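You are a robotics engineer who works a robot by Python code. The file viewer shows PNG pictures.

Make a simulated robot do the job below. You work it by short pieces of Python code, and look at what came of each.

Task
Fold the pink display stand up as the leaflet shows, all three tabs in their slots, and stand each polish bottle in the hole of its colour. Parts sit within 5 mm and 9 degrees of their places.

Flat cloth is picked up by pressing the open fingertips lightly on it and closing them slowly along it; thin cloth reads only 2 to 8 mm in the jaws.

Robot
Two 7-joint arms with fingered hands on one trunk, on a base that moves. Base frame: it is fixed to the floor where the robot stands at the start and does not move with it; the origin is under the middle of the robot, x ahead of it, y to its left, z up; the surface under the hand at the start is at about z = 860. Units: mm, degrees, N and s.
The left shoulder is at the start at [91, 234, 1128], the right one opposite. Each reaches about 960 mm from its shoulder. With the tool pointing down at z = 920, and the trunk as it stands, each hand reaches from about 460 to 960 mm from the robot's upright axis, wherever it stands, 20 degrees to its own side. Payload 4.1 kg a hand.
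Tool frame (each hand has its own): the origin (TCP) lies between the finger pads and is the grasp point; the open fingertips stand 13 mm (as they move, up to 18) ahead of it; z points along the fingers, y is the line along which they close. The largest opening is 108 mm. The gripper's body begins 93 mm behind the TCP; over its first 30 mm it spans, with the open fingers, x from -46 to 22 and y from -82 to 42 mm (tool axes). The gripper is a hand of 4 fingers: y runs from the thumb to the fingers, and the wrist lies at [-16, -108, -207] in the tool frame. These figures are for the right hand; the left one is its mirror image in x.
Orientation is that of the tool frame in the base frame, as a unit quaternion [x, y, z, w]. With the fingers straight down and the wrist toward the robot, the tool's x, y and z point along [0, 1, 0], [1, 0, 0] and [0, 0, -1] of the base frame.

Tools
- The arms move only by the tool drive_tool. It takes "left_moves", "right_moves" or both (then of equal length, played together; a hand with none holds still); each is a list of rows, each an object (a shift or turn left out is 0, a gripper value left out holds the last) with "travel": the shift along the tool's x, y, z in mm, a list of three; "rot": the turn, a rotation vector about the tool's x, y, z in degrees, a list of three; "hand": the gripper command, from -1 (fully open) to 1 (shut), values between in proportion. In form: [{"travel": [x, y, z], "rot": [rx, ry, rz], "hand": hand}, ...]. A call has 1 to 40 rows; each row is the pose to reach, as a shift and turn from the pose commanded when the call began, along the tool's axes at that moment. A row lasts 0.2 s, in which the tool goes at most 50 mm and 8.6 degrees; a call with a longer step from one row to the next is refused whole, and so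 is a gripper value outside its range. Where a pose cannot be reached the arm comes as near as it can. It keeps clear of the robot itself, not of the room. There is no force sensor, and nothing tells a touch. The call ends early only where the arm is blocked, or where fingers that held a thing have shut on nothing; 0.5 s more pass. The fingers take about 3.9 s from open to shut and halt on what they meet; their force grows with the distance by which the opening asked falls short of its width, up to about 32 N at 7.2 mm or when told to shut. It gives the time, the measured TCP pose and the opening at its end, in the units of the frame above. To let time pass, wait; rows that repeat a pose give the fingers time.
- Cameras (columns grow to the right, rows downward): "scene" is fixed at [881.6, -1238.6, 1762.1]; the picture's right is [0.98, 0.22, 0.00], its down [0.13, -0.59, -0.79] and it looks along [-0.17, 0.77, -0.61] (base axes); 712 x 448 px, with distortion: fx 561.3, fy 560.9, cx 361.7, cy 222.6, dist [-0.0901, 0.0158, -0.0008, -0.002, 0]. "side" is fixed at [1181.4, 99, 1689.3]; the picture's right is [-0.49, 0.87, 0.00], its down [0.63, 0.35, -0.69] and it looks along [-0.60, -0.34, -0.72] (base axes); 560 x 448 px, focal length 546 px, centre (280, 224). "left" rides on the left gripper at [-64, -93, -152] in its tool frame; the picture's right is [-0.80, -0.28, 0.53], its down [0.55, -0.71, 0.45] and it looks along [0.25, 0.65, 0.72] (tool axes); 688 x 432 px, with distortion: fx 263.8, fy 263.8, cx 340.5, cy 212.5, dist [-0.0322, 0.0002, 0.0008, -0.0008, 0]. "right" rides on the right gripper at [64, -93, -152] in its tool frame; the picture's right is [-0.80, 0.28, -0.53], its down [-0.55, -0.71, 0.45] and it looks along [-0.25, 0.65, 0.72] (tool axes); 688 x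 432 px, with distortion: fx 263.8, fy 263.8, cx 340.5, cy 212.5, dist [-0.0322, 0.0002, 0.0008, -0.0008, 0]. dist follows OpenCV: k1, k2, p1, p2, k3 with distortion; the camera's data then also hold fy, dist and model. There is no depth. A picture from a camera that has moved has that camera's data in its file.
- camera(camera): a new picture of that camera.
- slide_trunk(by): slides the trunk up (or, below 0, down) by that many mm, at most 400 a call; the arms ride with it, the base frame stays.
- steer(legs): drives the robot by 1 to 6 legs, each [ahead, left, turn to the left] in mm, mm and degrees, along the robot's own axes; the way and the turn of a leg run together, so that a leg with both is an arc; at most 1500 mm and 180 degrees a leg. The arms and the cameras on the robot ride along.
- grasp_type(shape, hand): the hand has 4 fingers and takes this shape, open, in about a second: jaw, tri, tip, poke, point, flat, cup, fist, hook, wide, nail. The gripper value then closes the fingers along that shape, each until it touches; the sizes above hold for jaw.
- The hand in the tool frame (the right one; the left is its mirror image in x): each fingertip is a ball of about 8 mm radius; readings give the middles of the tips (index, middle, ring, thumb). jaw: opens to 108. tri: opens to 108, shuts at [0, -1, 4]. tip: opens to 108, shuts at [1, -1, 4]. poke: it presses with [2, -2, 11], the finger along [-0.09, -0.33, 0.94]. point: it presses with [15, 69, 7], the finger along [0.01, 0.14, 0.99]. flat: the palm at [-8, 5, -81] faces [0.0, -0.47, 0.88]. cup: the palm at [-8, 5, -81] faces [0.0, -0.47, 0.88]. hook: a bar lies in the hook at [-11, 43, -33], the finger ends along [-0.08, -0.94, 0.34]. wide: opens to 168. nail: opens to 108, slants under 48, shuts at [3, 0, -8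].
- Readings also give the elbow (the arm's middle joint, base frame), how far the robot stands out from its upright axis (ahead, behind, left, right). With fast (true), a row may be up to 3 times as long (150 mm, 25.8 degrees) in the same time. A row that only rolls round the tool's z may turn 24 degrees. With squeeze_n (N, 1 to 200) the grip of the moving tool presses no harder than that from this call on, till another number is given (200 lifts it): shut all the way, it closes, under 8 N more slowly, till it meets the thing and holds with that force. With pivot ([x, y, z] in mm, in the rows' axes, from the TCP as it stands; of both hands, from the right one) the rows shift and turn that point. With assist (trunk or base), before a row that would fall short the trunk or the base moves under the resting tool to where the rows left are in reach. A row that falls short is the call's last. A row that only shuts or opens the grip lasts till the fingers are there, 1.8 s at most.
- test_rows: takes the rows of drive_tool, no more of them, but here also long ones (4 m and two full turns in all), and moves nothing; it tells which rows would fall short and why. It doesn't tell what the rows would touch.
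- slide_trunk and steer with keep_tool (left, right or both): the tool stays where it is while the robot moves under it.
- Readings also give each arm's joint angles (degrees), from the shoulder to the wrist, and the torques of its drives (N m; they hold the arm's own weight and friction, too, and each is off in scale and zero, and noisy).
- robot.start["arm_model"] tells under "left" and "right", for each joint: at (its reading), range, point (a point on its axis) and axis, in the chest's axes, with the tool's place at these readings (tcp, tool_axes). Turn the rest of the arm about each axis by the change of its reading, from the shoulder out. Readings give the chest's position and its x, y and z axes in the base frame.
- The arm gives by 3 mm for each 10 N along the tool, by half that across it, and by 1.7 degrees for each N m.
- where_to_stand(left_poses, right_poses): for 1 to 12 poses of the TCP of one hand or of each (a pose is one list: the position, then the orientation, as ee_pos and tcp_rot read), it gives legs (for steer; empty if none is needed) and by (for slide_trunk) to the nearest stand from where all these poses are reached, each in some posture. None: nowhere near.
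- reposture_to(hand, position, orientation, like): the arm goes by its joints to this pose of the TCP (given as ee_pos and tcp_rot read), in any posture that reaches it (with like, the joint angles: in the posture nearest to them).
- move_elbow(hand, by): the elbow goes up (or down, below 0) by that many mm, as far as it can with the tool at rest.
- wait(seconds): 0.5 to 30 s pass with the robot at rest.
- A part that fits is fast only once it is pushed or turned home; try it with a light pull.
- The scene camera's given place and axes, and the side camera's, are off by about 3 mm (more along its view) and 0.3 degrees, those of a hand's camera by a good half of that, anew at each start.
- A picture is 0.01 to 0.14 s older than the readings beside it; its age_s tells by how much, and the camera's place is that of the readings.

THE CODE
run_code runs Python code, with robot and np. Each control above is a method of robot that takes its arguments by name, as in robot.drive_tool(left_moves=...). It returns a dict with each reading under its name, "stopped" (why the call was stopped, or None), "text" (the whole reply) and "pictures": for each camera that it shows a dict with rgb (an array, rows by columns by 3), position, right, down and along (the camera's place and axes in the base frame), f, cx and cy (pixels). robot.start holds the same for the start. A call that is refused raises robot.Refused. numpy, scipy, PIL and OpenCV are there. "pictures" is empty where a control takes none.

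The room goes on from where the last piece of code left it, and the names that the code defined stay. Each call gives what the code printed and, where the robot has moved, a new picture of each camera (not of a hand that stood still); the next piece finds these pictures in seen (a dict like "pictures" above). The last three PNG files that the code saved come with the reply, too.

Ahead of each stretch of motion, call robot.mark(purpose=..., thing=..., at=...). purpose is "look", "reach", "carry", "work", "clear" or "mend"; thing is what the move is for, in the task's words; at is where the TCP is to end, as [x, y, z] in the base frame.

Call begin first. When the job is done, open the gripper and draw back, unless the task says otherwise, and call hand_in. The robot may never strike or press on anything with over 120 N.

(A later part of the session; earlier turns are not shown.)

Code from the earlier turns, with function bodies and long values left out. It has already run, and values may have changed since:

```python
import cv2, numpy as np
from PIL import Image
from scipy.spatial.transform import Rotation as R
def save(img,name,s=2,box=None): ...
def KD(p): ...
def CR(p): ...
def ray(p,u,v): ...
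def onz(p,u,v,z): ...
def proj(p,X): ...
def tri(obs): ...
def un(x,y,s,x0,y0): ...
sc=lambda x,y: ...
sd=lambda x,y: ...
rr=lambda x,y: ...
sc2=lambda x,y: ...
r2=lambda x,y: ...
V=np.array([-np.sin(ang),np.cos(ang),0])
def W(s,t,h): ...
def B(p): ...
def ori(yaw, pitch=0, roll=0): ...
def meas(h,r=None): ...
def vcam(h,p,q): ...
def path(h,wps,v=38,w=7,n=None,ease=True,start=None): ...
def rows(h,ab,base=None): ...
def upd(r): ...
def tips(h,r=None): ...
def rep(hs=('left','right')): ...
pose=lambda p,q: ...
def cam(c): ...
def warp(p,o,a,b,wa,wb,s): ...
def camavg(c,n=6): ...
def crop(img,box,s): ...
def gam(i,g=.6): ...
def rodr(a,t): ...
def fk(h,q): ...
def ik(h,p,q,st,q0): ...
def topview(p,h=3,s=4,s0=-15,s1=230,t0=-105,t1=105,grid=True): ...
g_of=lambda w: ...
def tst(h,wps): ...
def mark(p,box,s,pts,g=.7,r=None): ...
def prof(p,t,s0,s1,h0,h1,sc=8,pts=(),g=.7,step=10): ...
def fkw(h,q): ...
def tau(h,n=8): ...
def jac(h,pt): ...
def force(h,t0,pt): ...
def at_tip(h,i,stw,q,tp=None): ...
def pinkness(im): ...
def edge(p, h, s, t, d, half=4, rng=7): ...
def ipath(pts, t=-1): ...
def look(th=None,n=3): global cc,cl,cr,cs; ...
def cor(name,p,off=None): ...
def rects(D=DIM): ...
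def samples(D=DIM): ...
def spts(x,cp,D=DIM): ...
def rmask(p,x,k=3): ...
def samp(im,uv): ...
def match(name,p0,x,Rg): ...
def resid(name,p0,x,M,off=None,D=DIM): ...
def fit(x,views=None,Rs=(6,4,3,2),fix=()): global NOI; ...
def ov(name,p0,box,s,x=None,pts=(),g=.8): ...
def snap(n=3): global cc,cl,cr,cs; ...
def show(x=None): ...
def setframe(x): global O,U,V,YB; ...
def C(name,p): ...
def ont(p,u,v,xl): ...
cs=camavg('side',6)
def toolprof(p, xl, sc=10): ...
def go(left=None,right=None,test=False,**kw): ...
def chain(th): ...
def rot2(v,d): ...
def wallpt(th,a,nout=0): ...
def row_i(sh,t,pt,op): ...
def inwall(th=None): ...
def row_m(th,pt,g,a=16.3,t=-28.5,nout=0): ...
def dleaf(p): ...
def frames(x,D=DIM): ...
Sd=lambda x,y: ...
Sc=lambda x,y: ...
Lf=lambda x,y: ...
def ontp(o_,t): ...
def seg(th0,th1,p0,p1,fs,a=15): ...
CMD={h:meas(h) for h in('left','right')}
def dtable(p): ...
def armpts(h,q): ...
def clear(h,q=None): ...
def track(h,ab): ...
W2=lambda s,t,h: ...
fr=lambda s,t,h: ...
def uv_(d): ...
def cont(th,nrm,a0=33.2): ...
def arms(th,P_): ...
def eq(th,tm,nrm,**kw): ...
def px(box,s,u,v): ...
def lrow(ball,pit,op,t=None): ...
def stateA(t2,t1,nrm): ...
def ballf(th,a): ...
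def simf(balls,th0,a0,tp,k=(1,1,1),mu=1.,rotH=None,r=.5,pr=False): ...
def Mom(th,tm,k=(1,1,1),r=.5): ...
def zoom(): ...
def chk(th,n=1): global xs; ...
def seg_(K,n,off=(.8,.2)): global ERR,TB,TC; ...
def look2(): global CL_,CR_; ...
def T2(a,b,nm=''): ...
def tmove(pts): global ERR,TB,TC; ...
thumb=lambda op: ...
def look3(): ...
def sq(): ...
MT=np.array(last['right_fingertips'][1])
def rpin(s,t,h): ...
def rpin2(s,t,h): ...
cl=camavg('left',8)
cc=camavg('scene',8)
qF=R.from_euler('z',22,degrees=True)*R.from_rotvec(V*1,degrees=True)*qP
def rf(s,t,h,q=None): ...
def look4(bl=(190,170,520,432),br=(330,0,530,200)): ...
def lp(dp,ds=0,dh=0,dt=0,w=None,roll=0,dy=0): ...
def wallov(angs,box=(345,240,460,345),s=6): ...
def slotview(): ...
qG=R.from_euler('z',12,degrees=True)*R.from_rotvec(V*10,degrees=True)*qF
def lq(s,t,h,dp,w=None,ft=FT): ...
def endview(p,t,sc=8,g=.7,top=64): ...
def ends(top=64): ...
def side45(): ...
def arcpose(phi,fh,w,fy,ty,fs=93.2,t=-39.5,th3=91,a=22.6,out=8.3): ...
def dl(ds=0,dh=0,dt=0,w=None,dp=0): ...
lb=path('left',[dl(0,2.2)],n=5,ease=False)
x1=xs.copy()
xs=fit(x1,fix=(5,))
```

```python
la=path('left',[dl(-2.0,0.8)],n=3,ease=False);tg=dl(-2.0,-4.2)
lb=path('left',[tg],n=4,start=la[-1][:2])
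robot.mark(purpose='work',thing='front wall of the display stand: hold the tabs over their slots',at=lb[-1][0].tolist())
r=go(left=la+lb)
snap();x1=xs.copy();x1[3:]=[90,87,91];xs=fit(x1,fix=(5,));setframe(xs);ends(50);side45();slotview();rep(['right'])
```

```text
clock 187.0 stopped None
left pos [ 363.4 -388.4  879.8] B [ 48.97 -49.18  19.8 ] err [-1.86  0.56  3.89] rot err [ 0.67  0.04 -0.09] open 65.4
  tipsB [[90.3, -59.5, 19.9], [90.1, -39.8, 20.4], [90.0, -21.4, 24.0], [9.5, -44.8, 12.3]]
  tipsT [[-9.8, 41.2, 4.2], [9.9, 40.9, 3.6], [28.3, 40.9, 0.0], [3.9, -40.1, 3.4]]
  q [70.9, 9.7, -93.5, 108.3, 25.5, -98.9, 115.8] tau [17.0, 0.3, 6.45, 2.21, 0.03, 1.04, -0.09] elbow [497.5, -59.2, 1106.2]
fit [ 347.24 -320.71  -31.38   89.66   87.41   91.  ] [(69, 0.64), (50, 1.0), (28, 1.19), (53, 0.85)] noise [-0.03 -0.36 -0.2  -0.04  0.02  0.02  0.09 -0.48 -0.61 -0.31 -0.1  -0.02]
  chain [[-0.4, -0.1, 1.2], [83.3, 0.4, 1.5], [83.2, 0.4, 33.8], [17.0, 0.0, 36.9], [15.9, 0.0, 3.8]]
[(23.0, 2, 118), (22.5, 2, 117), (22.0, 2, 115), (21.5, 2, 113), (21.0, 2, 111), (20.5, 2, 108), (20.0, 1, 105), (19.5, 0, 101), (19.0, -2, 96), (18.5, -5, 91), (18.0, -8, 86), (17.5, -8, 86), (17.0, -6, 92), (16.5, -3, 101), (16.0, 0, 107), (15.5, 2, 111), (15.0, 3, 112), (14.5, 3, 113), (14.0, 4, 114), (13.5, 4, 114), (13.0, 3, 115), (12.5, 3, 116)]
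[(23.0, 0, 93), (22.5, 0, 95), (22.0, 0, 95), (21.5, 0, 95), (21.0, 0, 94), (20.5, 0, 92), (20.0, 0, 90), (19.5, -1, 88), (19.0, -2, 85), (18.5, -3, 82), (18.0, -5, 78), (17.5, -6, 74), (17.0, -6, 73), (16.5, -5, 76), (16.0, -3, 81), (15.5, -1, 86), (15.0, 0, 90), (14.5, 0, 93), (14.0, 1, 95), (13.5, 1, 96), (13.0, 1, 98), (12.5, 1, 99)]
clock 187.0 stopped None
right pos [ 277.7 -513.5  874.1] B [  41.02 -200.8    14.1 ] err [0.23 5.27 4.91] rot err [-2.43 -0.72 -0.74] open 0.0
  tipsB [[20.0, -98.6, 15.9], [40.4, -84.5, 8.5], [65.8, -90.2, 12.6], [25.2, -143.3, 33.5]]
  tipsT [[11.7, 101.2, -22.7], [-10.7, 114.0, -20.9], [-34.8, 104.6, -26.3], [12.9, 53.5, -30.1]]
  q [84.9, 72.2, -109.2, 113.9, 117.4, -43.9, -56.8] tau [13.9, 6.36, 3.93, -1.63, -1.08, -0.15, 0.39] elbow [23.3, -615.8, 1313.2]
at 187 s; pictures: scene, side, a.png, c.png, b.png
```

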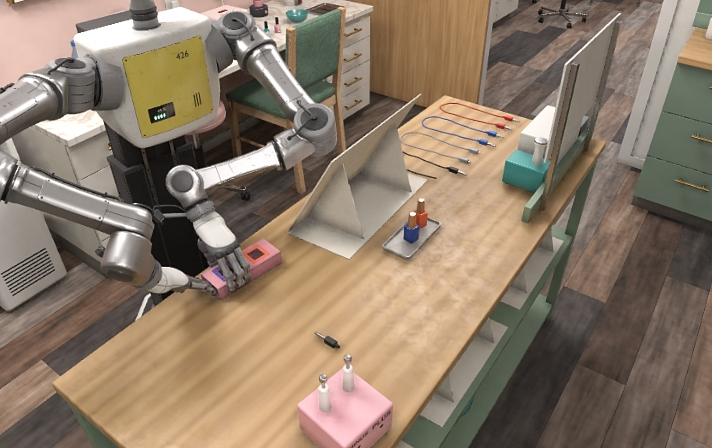

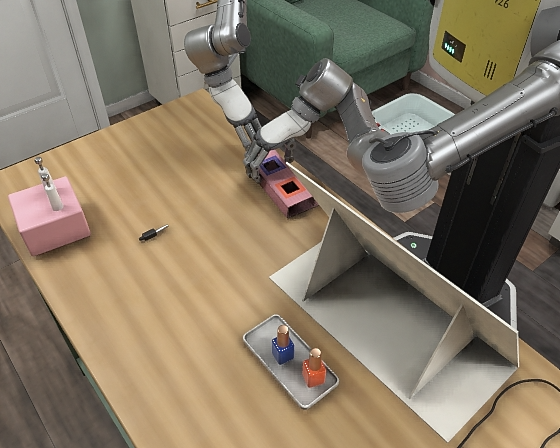

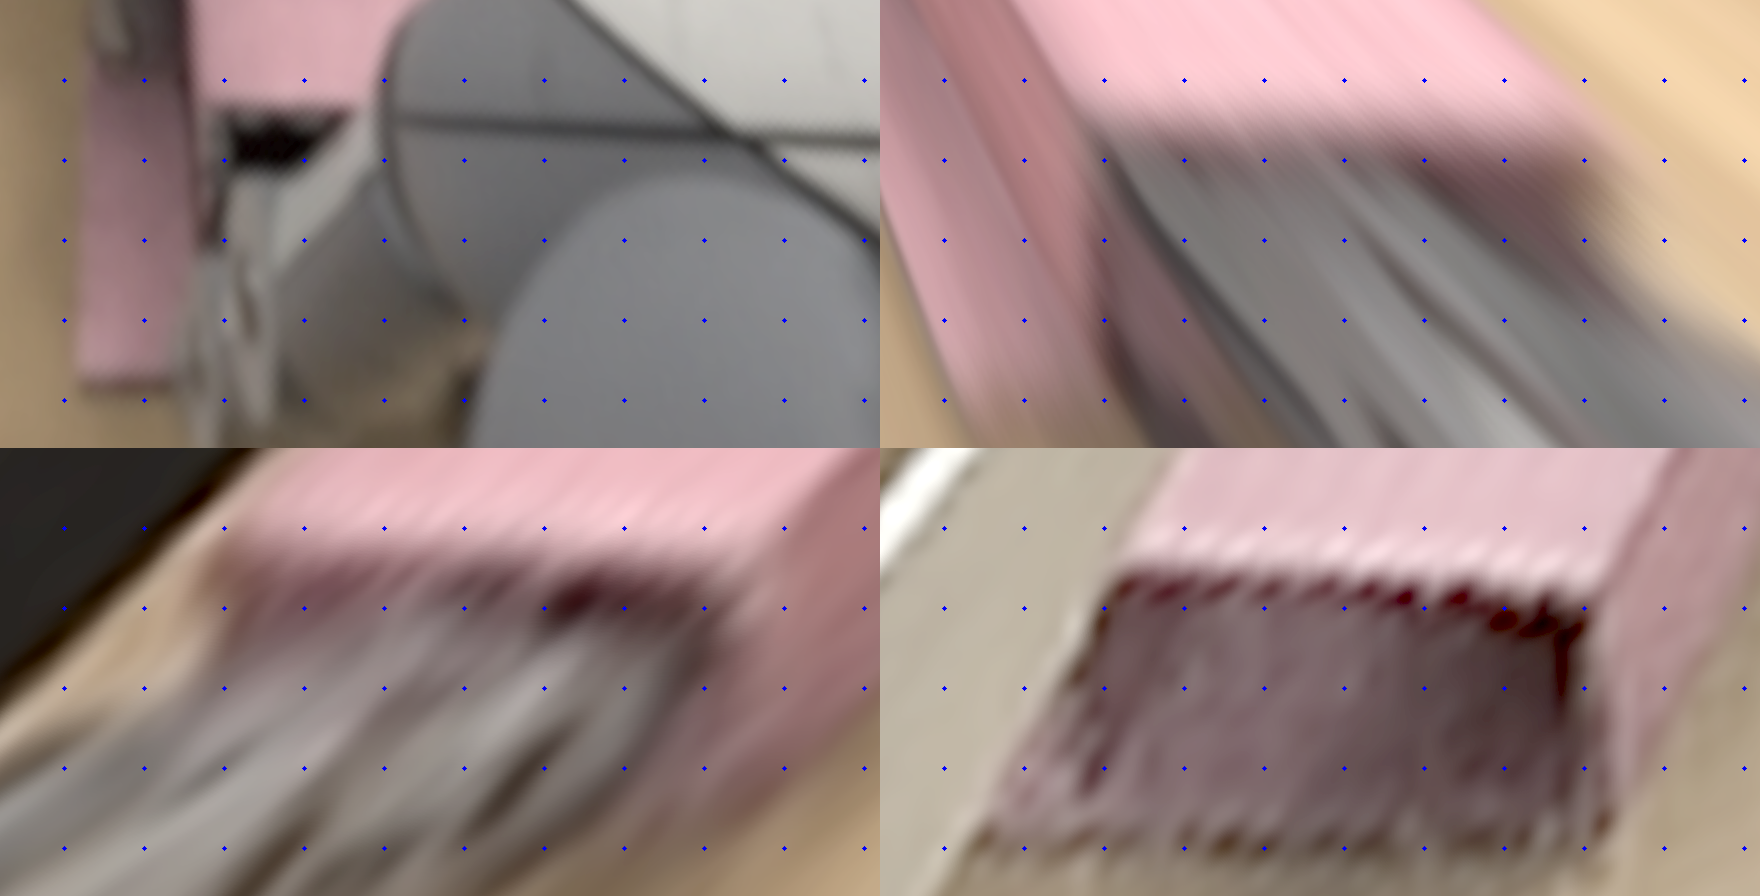

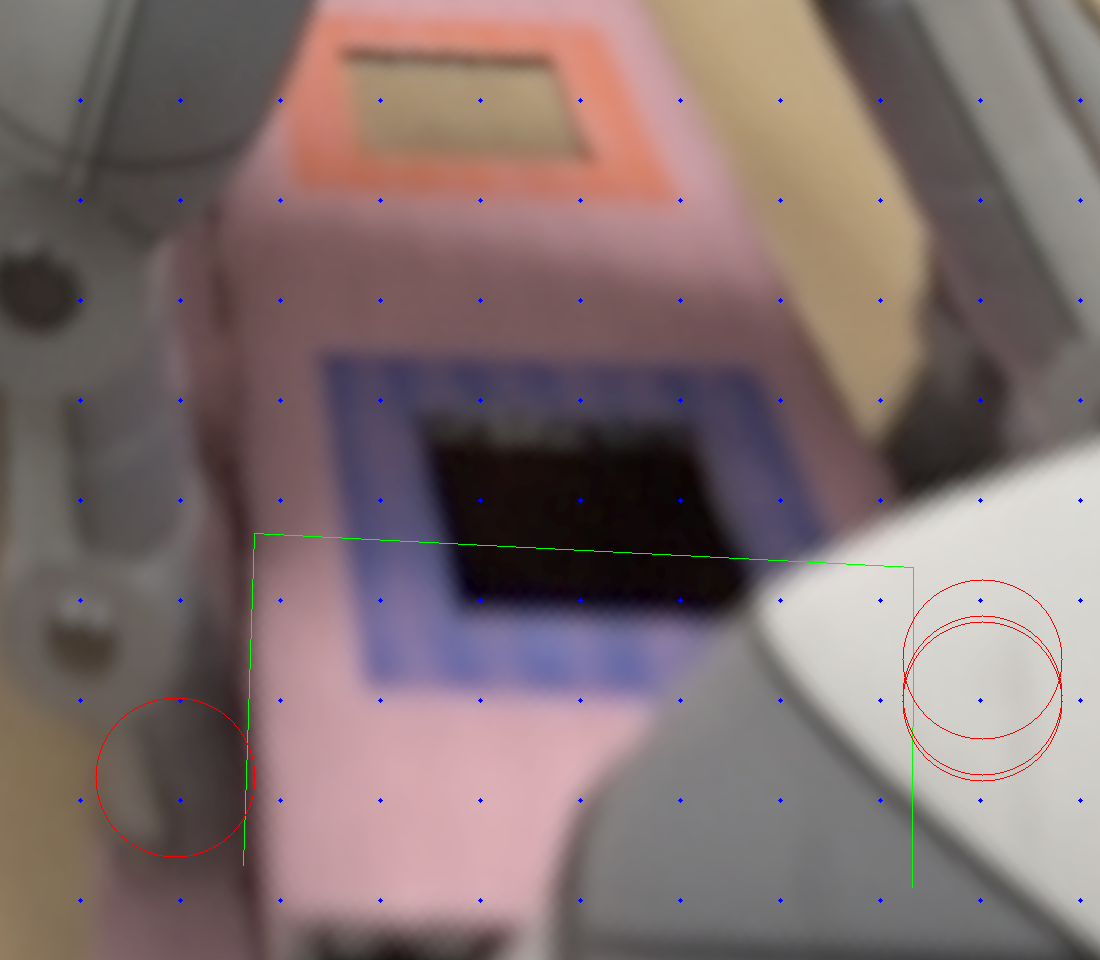

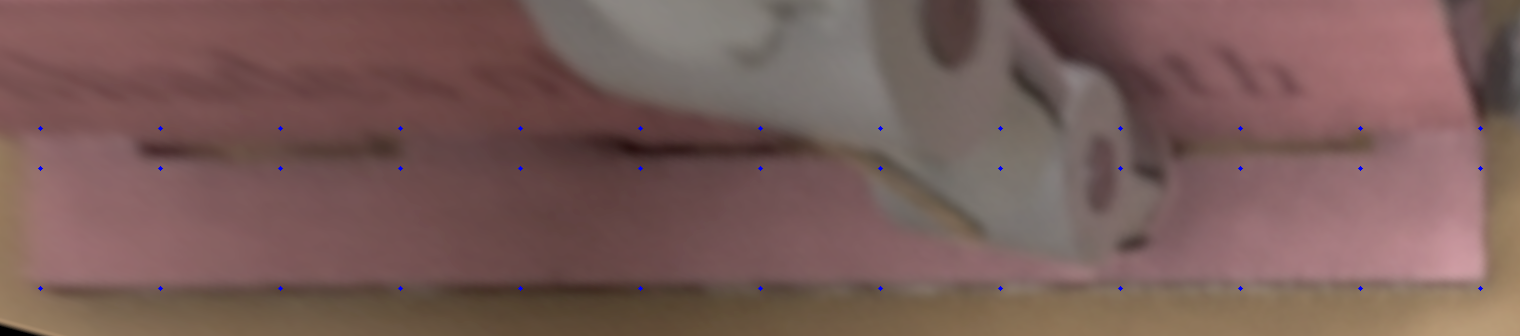

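```python
c0=B(CMD['right'][0]+CMD['right'][1].apply(MT));print(c0)
qH=R.from_euler('z',8,degrees=True)*R.from_rotvec(V*5,degrees=True)*qF
ra=path('right',[rf(c0[0],c0[1]+2,11.5,qG)],n=3,ease=False)
rb=path('right',[rf(c0[0],-104,15,qG),rf(34,-106,42,qH),rf(27,-93,53,qH),rf(24,-80,50,qH)],v=14,start=ra[-1][:2])
rw=ra+rb;print(len(rw));go(right=rw,test=True)
robot.mark(purpose='reach',thing='top of the display stand: right fingertip over its front edge',at=rw[-1][0].tolist())
r=go(right=rw)
snap();x1=xs.copy();x1[3:]=[90,87,91];xs=fit(x1,fix=(5,));setframe(xs);look4();ends(50);slotview();rep()
```

```text
[ 42.19 -89.24  -2.  ]
11
every row is in reach
clock 189.8 stopped None
right pos [ 257.3 -494.2  921.8] B [  13.55 -194.95   61.8 ] err [-0.02  1.49  1.27] rot err [-0.13  0.1  -0.04] open 0.0
  tipsB [[0.9, -91.4, 58.1], [24.4, -79.5, 52.0], [47.4, -86.9, 58.1], [1.1, -135.6, 77.6]]
  tipsT [[11.7, 101.2, -22.7], [-12.2, 113.8, -21.1], [-34.8, 104.6, -26.3], [12.9, 53.5, -30.1]]
  q [92.3, 79.6, -113.5, 128.0, 104.2, -39.9, -39.1] tau [15.95, 5.38, 7.15, -0.54, -0.27, 0.47, 0.22] elbow [-17.4, -610.3, 1351.2]
fit [ 346.55 -320.85  -31.56   88.21   89.09   91.  ] [(71, 0.56), (50, 0.9), (13, 0.44), (48, 0.68)] noise [-0.04 -0.13  0.07 -0.04  0.    0.01 -0.06 -0.19 -0.09 -0.05  0.   -0.  ]
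  chain [[-0.5, -0.5, 1.2], [83.2, -0.7, 1.5], [83.9, -0.8, 33.8], [17.7, -0.5, 36.6], [16.7, -0.5, 3.5]]
[(23.0, 2, 110), (22.5, 2, 110), (22.0, 2, 108), (21.5, 2, 107), (21.0, 2, 105), (20.5, 2, 102), (20.0, 1, 100), (19.5, 0, 96), (19.0, -2, 92), (18.5, -6, 87), (18.0, -8, 82), (17.5, -9, 82), (17.0, -8, 87), (16.5, -4, 96), (16.0, 0, 103), (15.5, 1, 107), (15.0, 3, 109), (14.5, 3, 110), (14.0, 3, 111), (13.5, 3, 112), (13.0, 3, 113), (12.5, 3, 114)]
[(23.0, 0, 91), (22.5, 0, 92), (22.0, 0, 92), (21.5, 0, 92), (21.0, 0, 91), (20.5, 0, 89), (20.0, 0, 87), (19.5, -1, 85), (19.0, -2, 82), (18.5, -4, 78), (18.0, -5, 73), (17.5, -6, 69), (17.0, -7, 68), (16.5, -6, 71), (16.0, -4, 77), (15.5, -2, 82), (15.0, 0, 86), (14.5, 0, 89), (14.0, 1, 91), (13.5, 1, 92), (13.0, 1, 94), (12.5, 1, 95)]
clock 189.8 stopped None
left pos [ 363.  -388.9  879.7] B [ 49.64 -49.37  19.7 ] err [-1.94 -0.07  3.79] rot err [ 0.67  0.04 -0.09] open 65.2
  tipsB [[90.9, -59.8, 19.8], [90.8, -40.1, 20.3], [90.7, -21.7, 23.9], [10.2, -44.9, 12.2]]
  tipsT [[-9.8, 41.2, 4.2], [9.9, 40.9, 3.6], [28.3, 40.9, 0.0], [3.9, -40.1, 3.4]]
  q [71.0, 9.7, -93.4, 108.5, 25.6, -99.0, 115.9] tau [17.09, 0.45, 5.69, 1.88, -0.08, 0.64, -0.16] elbow [497.5, -59.2, 1106.2]
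right pos [ 257.3 -494.2  921.8] B [  14.68 -194.42   61.8 ] err [-0.03  1.49  1.27] rot err [-0.13  0.1  -0.04] open 0.0
  tipsB [[1.7, -90.9, 58.1], [25.1, -78.9, 52.0], [48.2, -86.2, 58.1], [2.0, -135.1, 77.6]]
  tipsT [[11.7, 101.2, -22.7], [-12.2, 113.8, -21.1], [-34.8, 104.6, -26.3], [12.9, 53.5, -30.1]]
  q [92.3, 79.6, -113.5, 128.0, 104.2, -39.9, -39.1] tau [15.95, 5.38, 7.15, -0.54, -0.27, 0.47, 0.22] elbow [-17.4, -610.3, 1351.2]
at 190 s; pictures: scene, right, side, c.png, a.png, b.png
```

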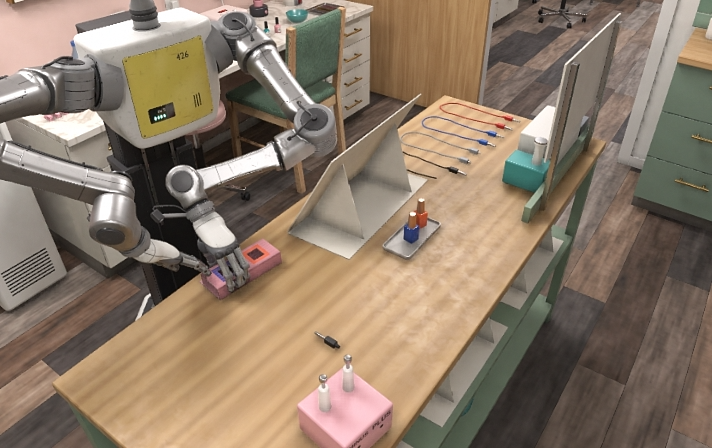

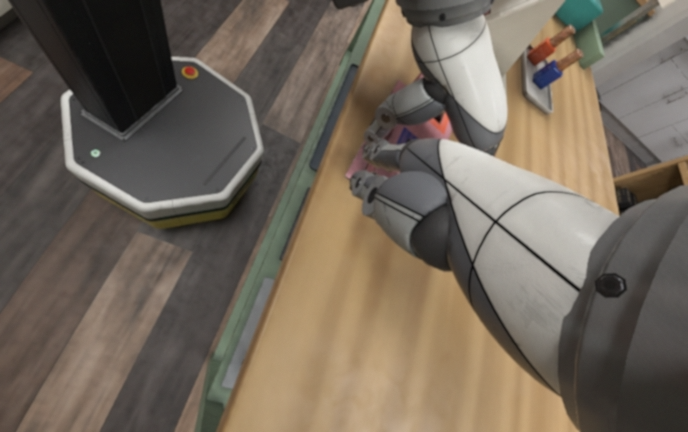

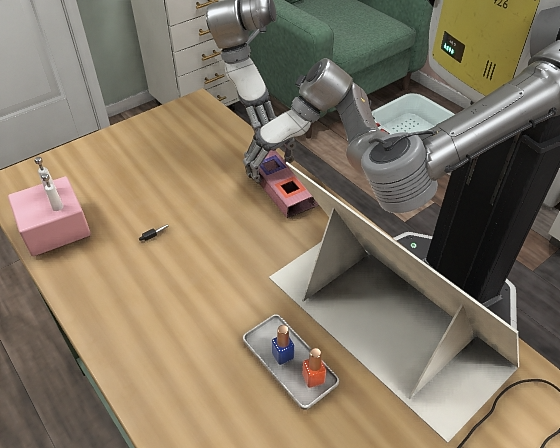

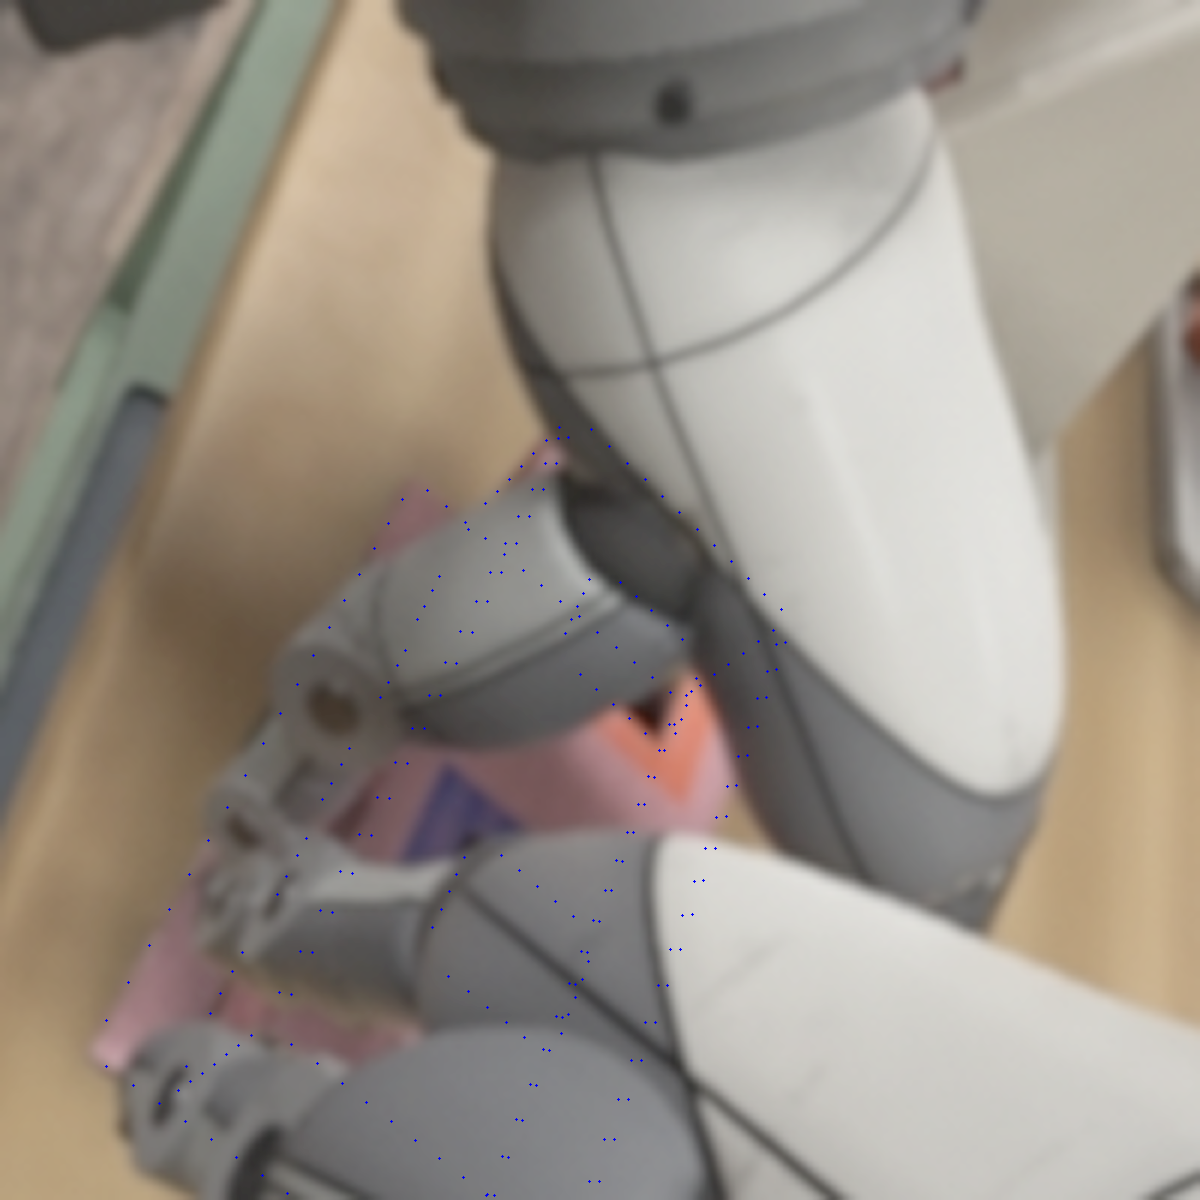

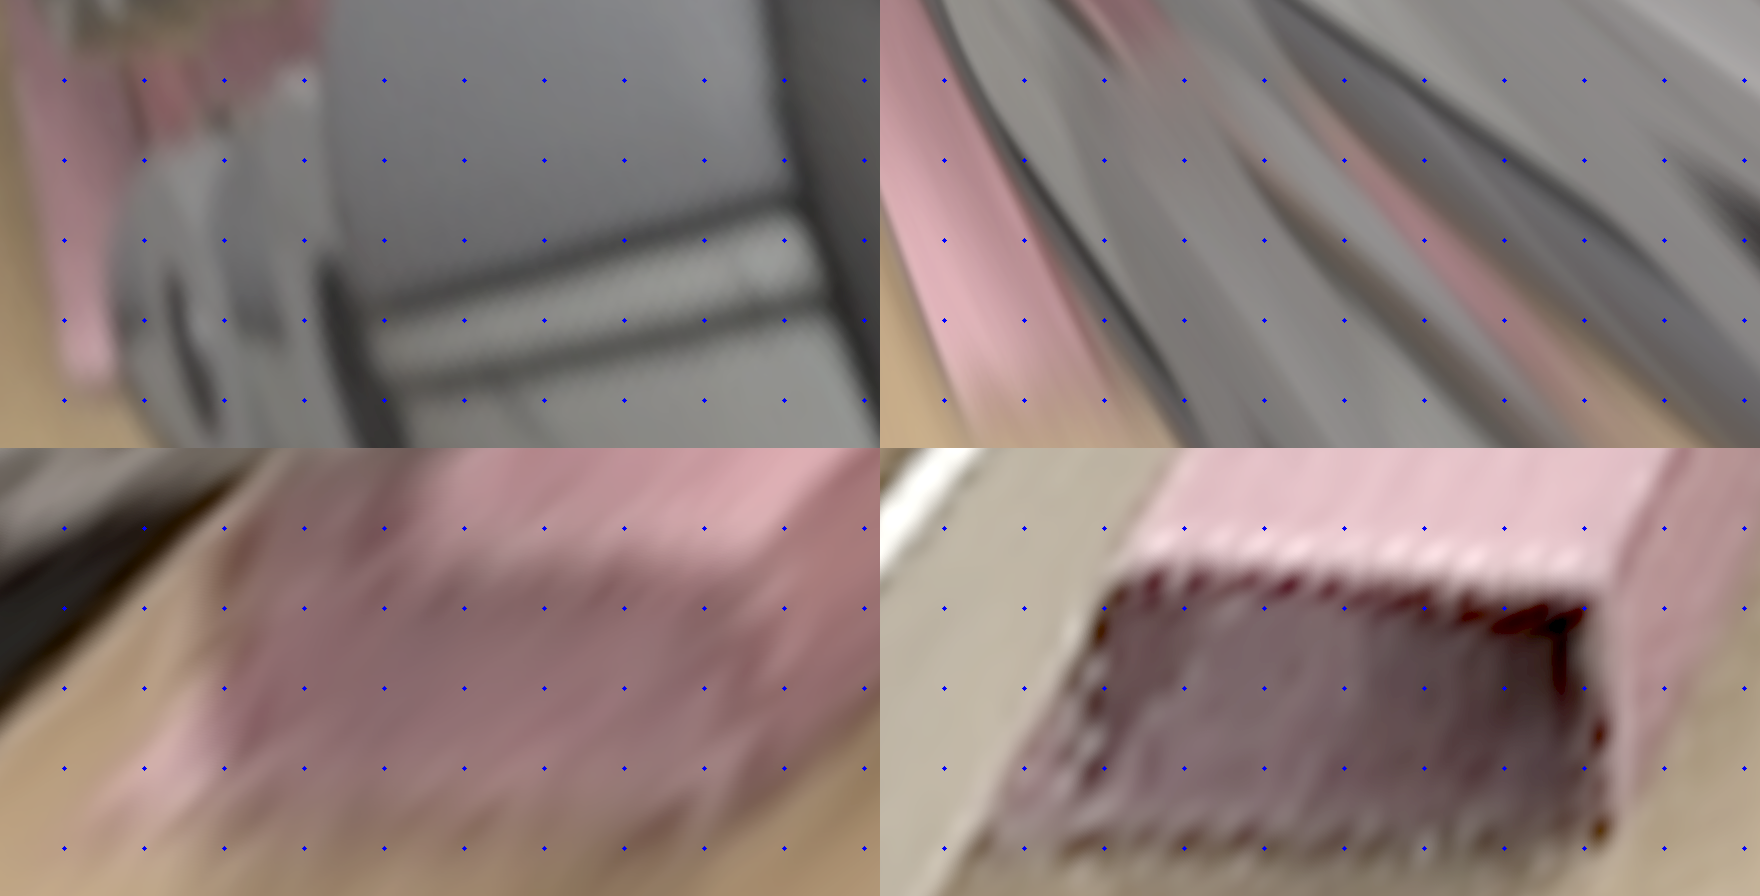

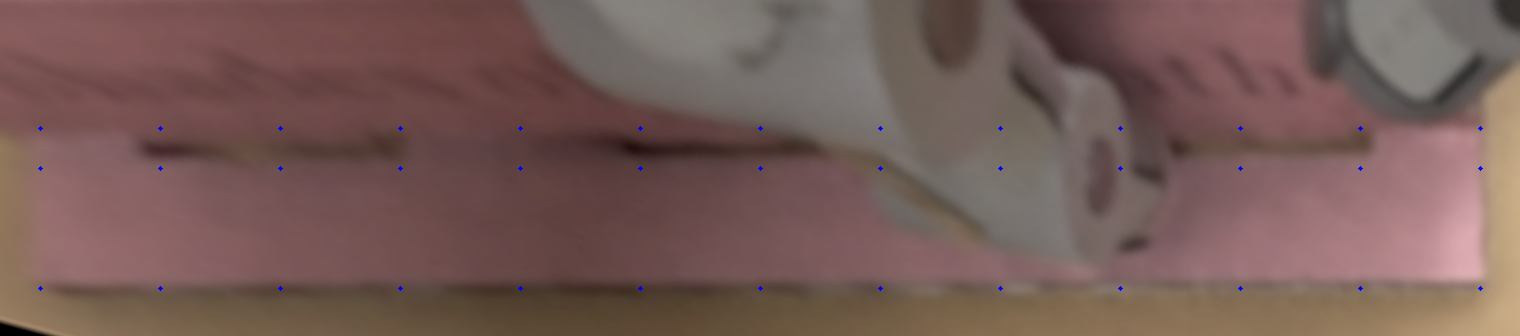

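```python
c0=B(CMD['right'][0]+CMD['right'][1].apply(MT));print(c0)
rw=path('right',[rf(c0[0],c0[1],42,qH),rf(c0[0]-.5,c0[1]-2,32,qH)],n=7)
robot.mark(purpose='work',thing='top of the display stand: press the three tabs home',at=rw[-1][0].tolist())
r=go(right=rw)
snap();x1=xs.copy();x1[3:]=[90,89,91];xs=fit(x1,fix=(5,),views=[('scene',cc),('side',cs),('left',cl)]);setframe(xs);look4();ends(50);slotview();rep(['left'])
Image.fromarray(ov('left',cl,(170,170,500,432),4,None,g=.7)).save('c.png')
```

```text
[ 24.77 -79.44  50.  ]
clock 191.7 stopped None
right pos [ 256.5 -494.5  905.8] B [  14.16 -195.09   45.8 ] err [-0.05  2.82  3.27] rot err [-1.2  -0.32 -0.04] open 0.0
  tipsB [[1.1, -91.6, 43.9], [23.2, -76.3, 39.9], [47.6, -86.8, 44.4], [1.3, -136.1, 62.7]]
  tipsT [[11.7, 101.2, -22.7], [-10.8, 116.5, -23.4], [-34.8, 104.6, -26.3], [12.9, 53.5, -30.1]]
  q [89.9, 79.3, -113.6, 127.3, 103.3, -37.7, -40.3] tau [13.3, 4.79, 4.95, 1.3, -0.37, 0.03, 0.24] elbow [-17.3, -614.2, 1342.8]
fit [ 346.64 -320.95  -31.67   90.13   90.21   91.  ] [(64, 0.48), (50, 0.82), (50, 0.74)] noise [-0.38 -0.36  0.01 -0.09  0.06 -0.02  0.    0.    0.    0.    0.    0.  ]
  chain [[0.1, -0.0, 1.2], [83.8, -0.2, 1.6], [83.5, -0.2, 33.8], [17.2, -0.1, 33.2], [17.9, -0.1, -0.0]]
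[(23.0, 2, 102), (22.5, 2, 103), (22.0, 2, 104), (21.5, 2, 102), (21.0, 1, 99), (20.5, 1, 96), (20.0, 1, 92), (19.5, 1, 89), (19.0, 0, 85), (18.5, 0, 84), (18.0, -1, 87), (17.5, -1, 94), (17.0, 0, 102), (16.5, 1, 109), (16.0, 3, 111), (15.5, 3, 113), (15.0, 3, 113), (14.5, 3, 114), (14.0, 3, 115), (13.5, 3, 116), (13.0, 3, 117), (12.5, 3, 118)]
[(23.0, 0, 83), (22.5, 0, 84), (22.0, 0, 86), (21.5, 0, 87), (21.0, 0, 86), (20.5, 0, 84), (20.0, 0, 81), (19.5, 0, 78), (19.0, -1, 75), (18.5, -1, 73), (18.0, -2, 72), (17.5, -2, 74), (17.0, -2, 77), (16.5, -1, 81), (16.0, 0, 85), (15.5, 0, 87), (15.0, 0, 89), (14.5, 1, 91), (14.0, 1, 93), (13.5, 1, 95), (13.0, 1, 96), (12.5, 1, 98)]
clock 191.7 stopped None
left pos [ 362.8 -388.   880. ] B [ 48.96 -48.58  20.  ] err [-2.58  0.58  4.09] rot err [ 0.67  0.04 -0.09] open 65.1
  tipsB [[90.2, -58.9, 20.1], [90.1, -39.2, 20.6], [90.0, -20.8, 24.2], [9.5, -44.2, 12.5]]
  tipsT [[-9.8, 41.2, 4.2], [9.9, 40.9, 3.6], [28.3, 40.9, 0.0], [3.9, -40.1, 3.4]]
  q [71.0, 9.7, -93.4, 108.5, 25.5, -98.9, 115.8] tau [17.68, 0.82, 5.95, 1.79, -0.12, 0.82, -0.09] elbow [497.5, -59.2, 1106.2]
at 192 s; pictures: scene, right, side, a.png, b.png, c.png
```

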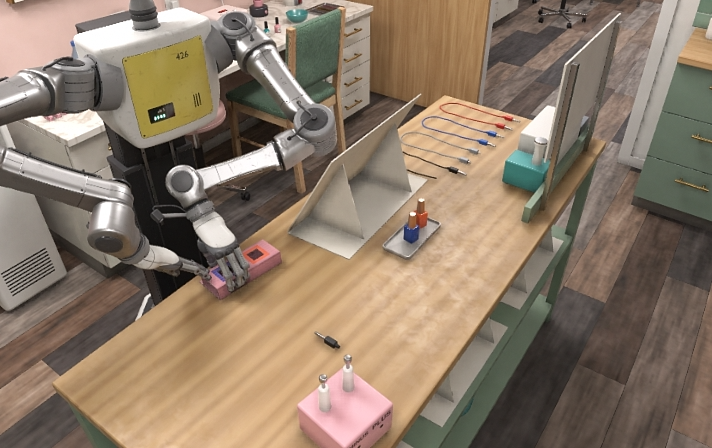

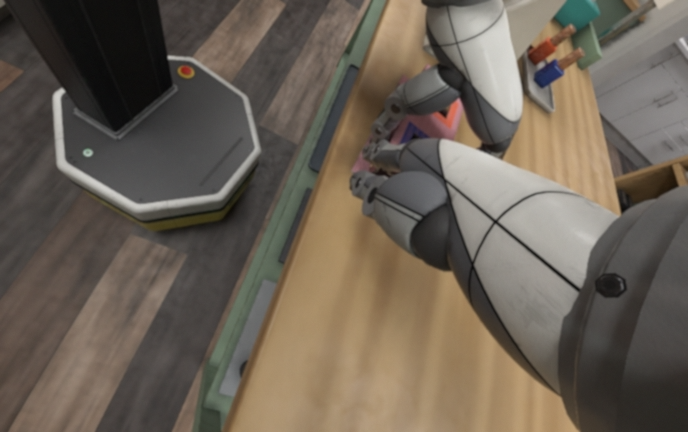

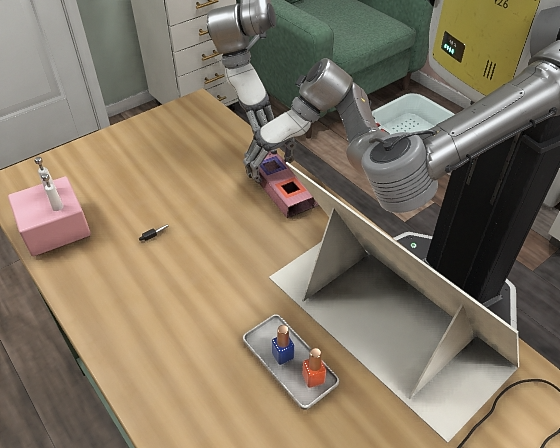

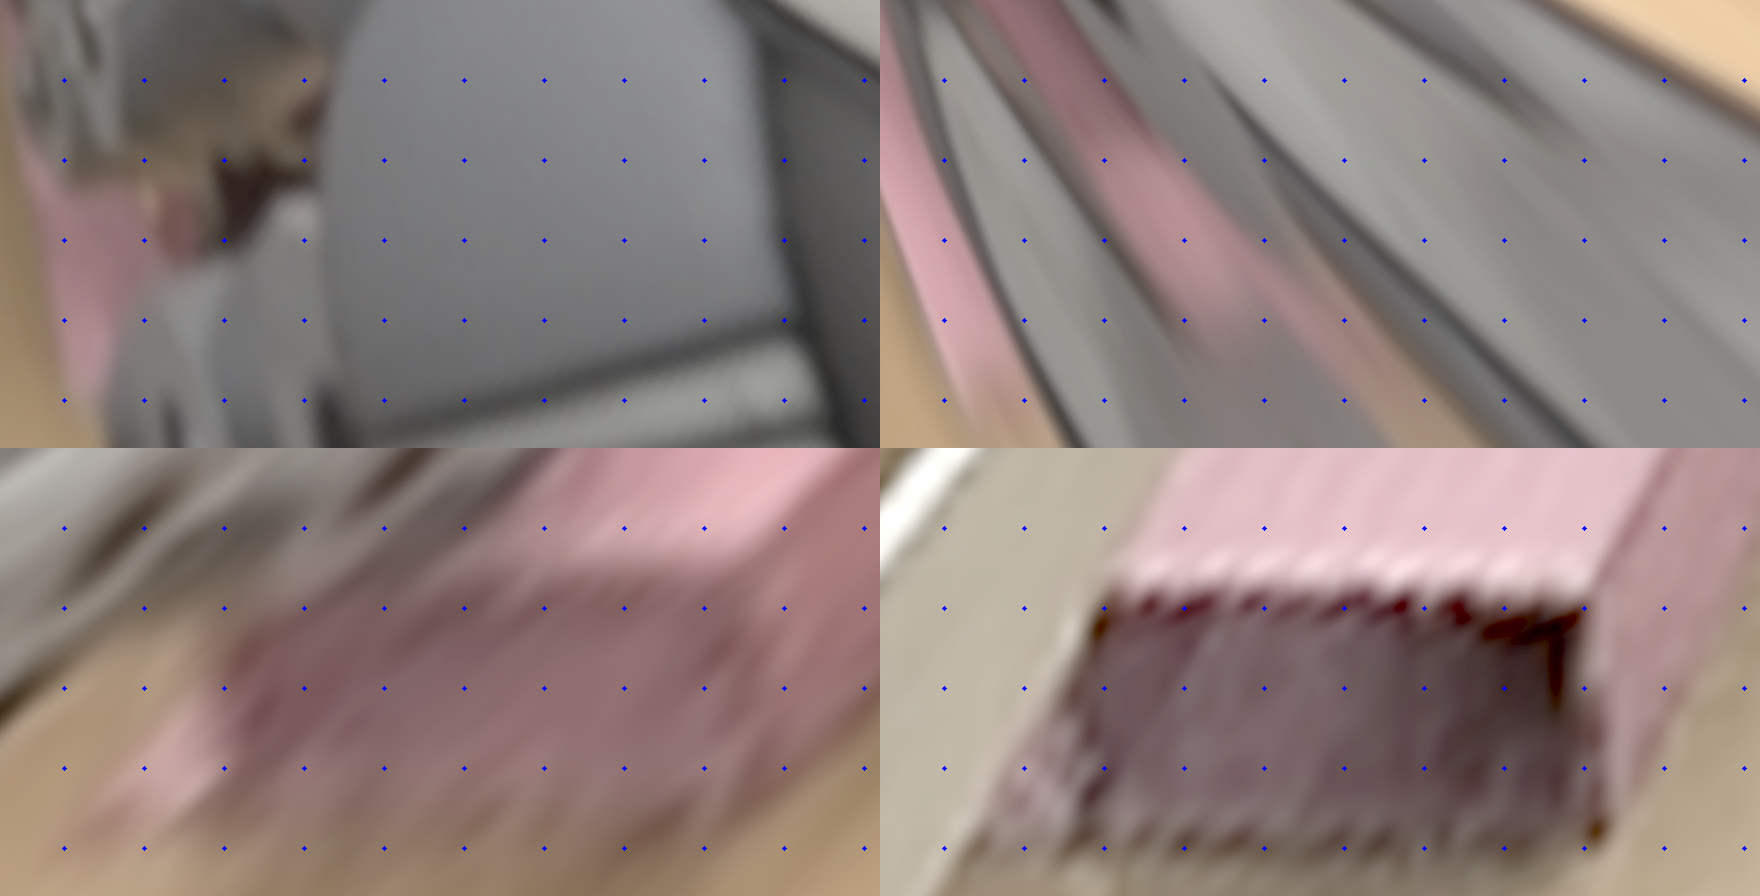

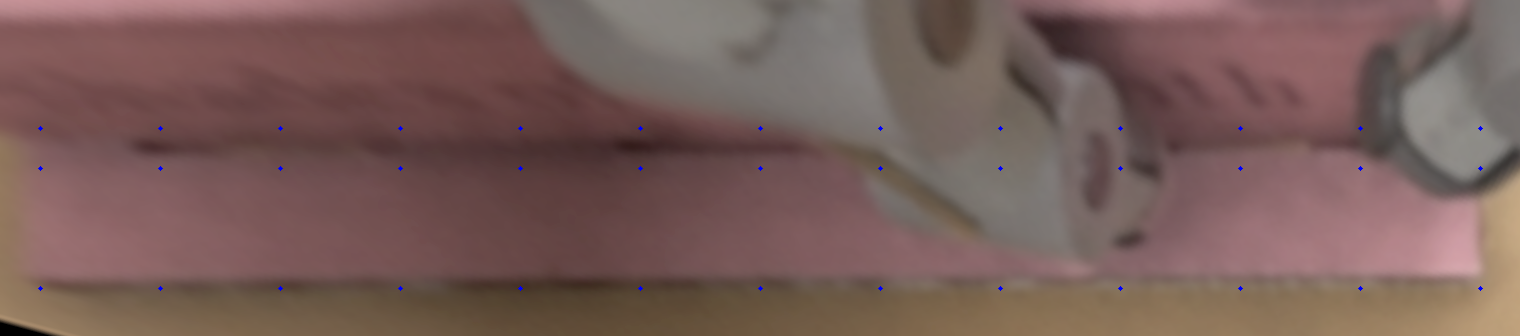

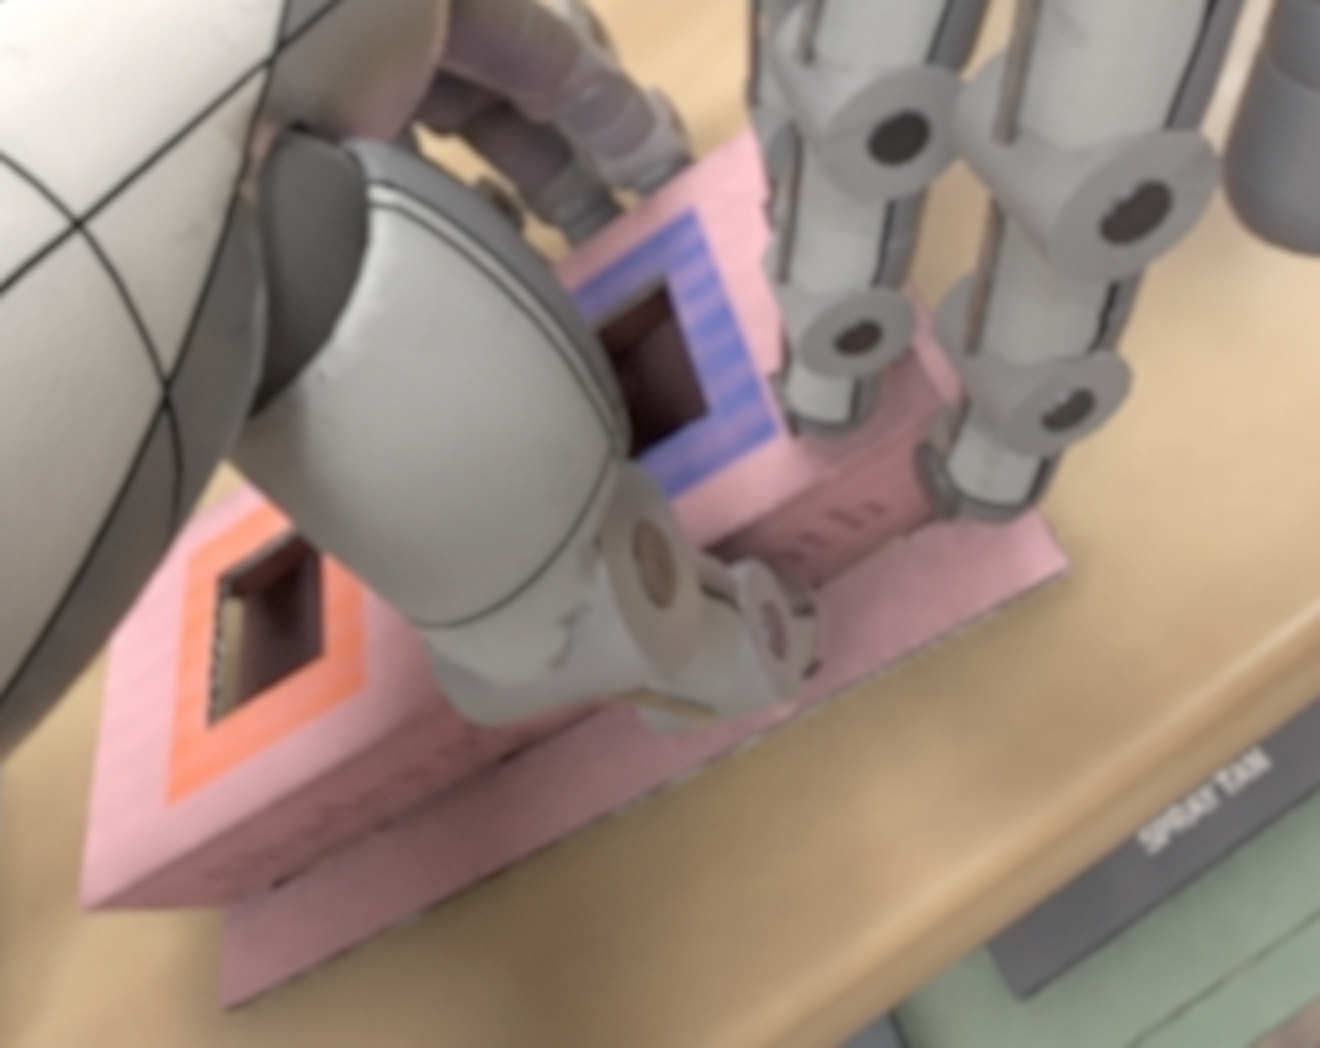

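```python
c0=B(CMD['right'][0]+CMD['right'][1].apply(MT))
rw=path('right',[rf(c0[0],c0[1]-2,22,qH)],n=4)
r=go(right=rw)
snap();xs=fit(xs,fix=(5,),views=[('scene',cc),('side',cs),('left',cl)]);setframe(xs);ends(50)
s0=robot.start['pictures']
pts=[W(s,t,0) for s in(0,83) for t in(-90,90)]
Image.fromarray(np.hstack([ov('scene',s0['scene'],(170,210,350,350),5,None,pts=pts),ov('side',s0['side'],(160,120,340,260),5,None,pts=pts)])).save('b.png')
```

```text
clock 193.0 stopped None
right pos [ 256.3 -496.4  899.5] B [  15.22 -196.75   39.5 ] err [0.77 3.09 6.97] rot err [-3.49 -0.73  0.33] open 0.0
  tipsB [[2.6, -93.2, 41.7], [25.1, -76.2, 39.7], [49.1, -88.7, 42.7], [2.5, -138.4, 58.6]]
  tipsT [[11.7, 101.2, -22.7], [-11.0, 117.8, -25.0], [-34.8, 104.6, -26.3], [12.9, 53.5, -30.1]]
  q [89.2, 79.5, -114.2, 126.3, 105.6, -35.3, -43.8] tau [10.04, 0.52, 3.35, 0.76, -0.28, -0.25, 0.3] elbow [-18.8, -612.1, 1338.3]
fit [ 346.78 -320.88  -31.6    90.14   90.19   91.  ] [(68, 0.53), (51, 0.87), (50, 0.78)] noise [-0.39 -0.45 -0.   -0.1   0.07 -0.01  0.    0.    0.    0.    0.    0.  ]
  chain [[0.1, 0.1, 1.2], [83.8, 0.2, 1.6], [83.4, 0.2, 33.8], [17.1, 0.2, 33.2], [17.9, 0.2, -0.0]]
at 193 s; pictures: scene, right, side, a.png, b.png
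```

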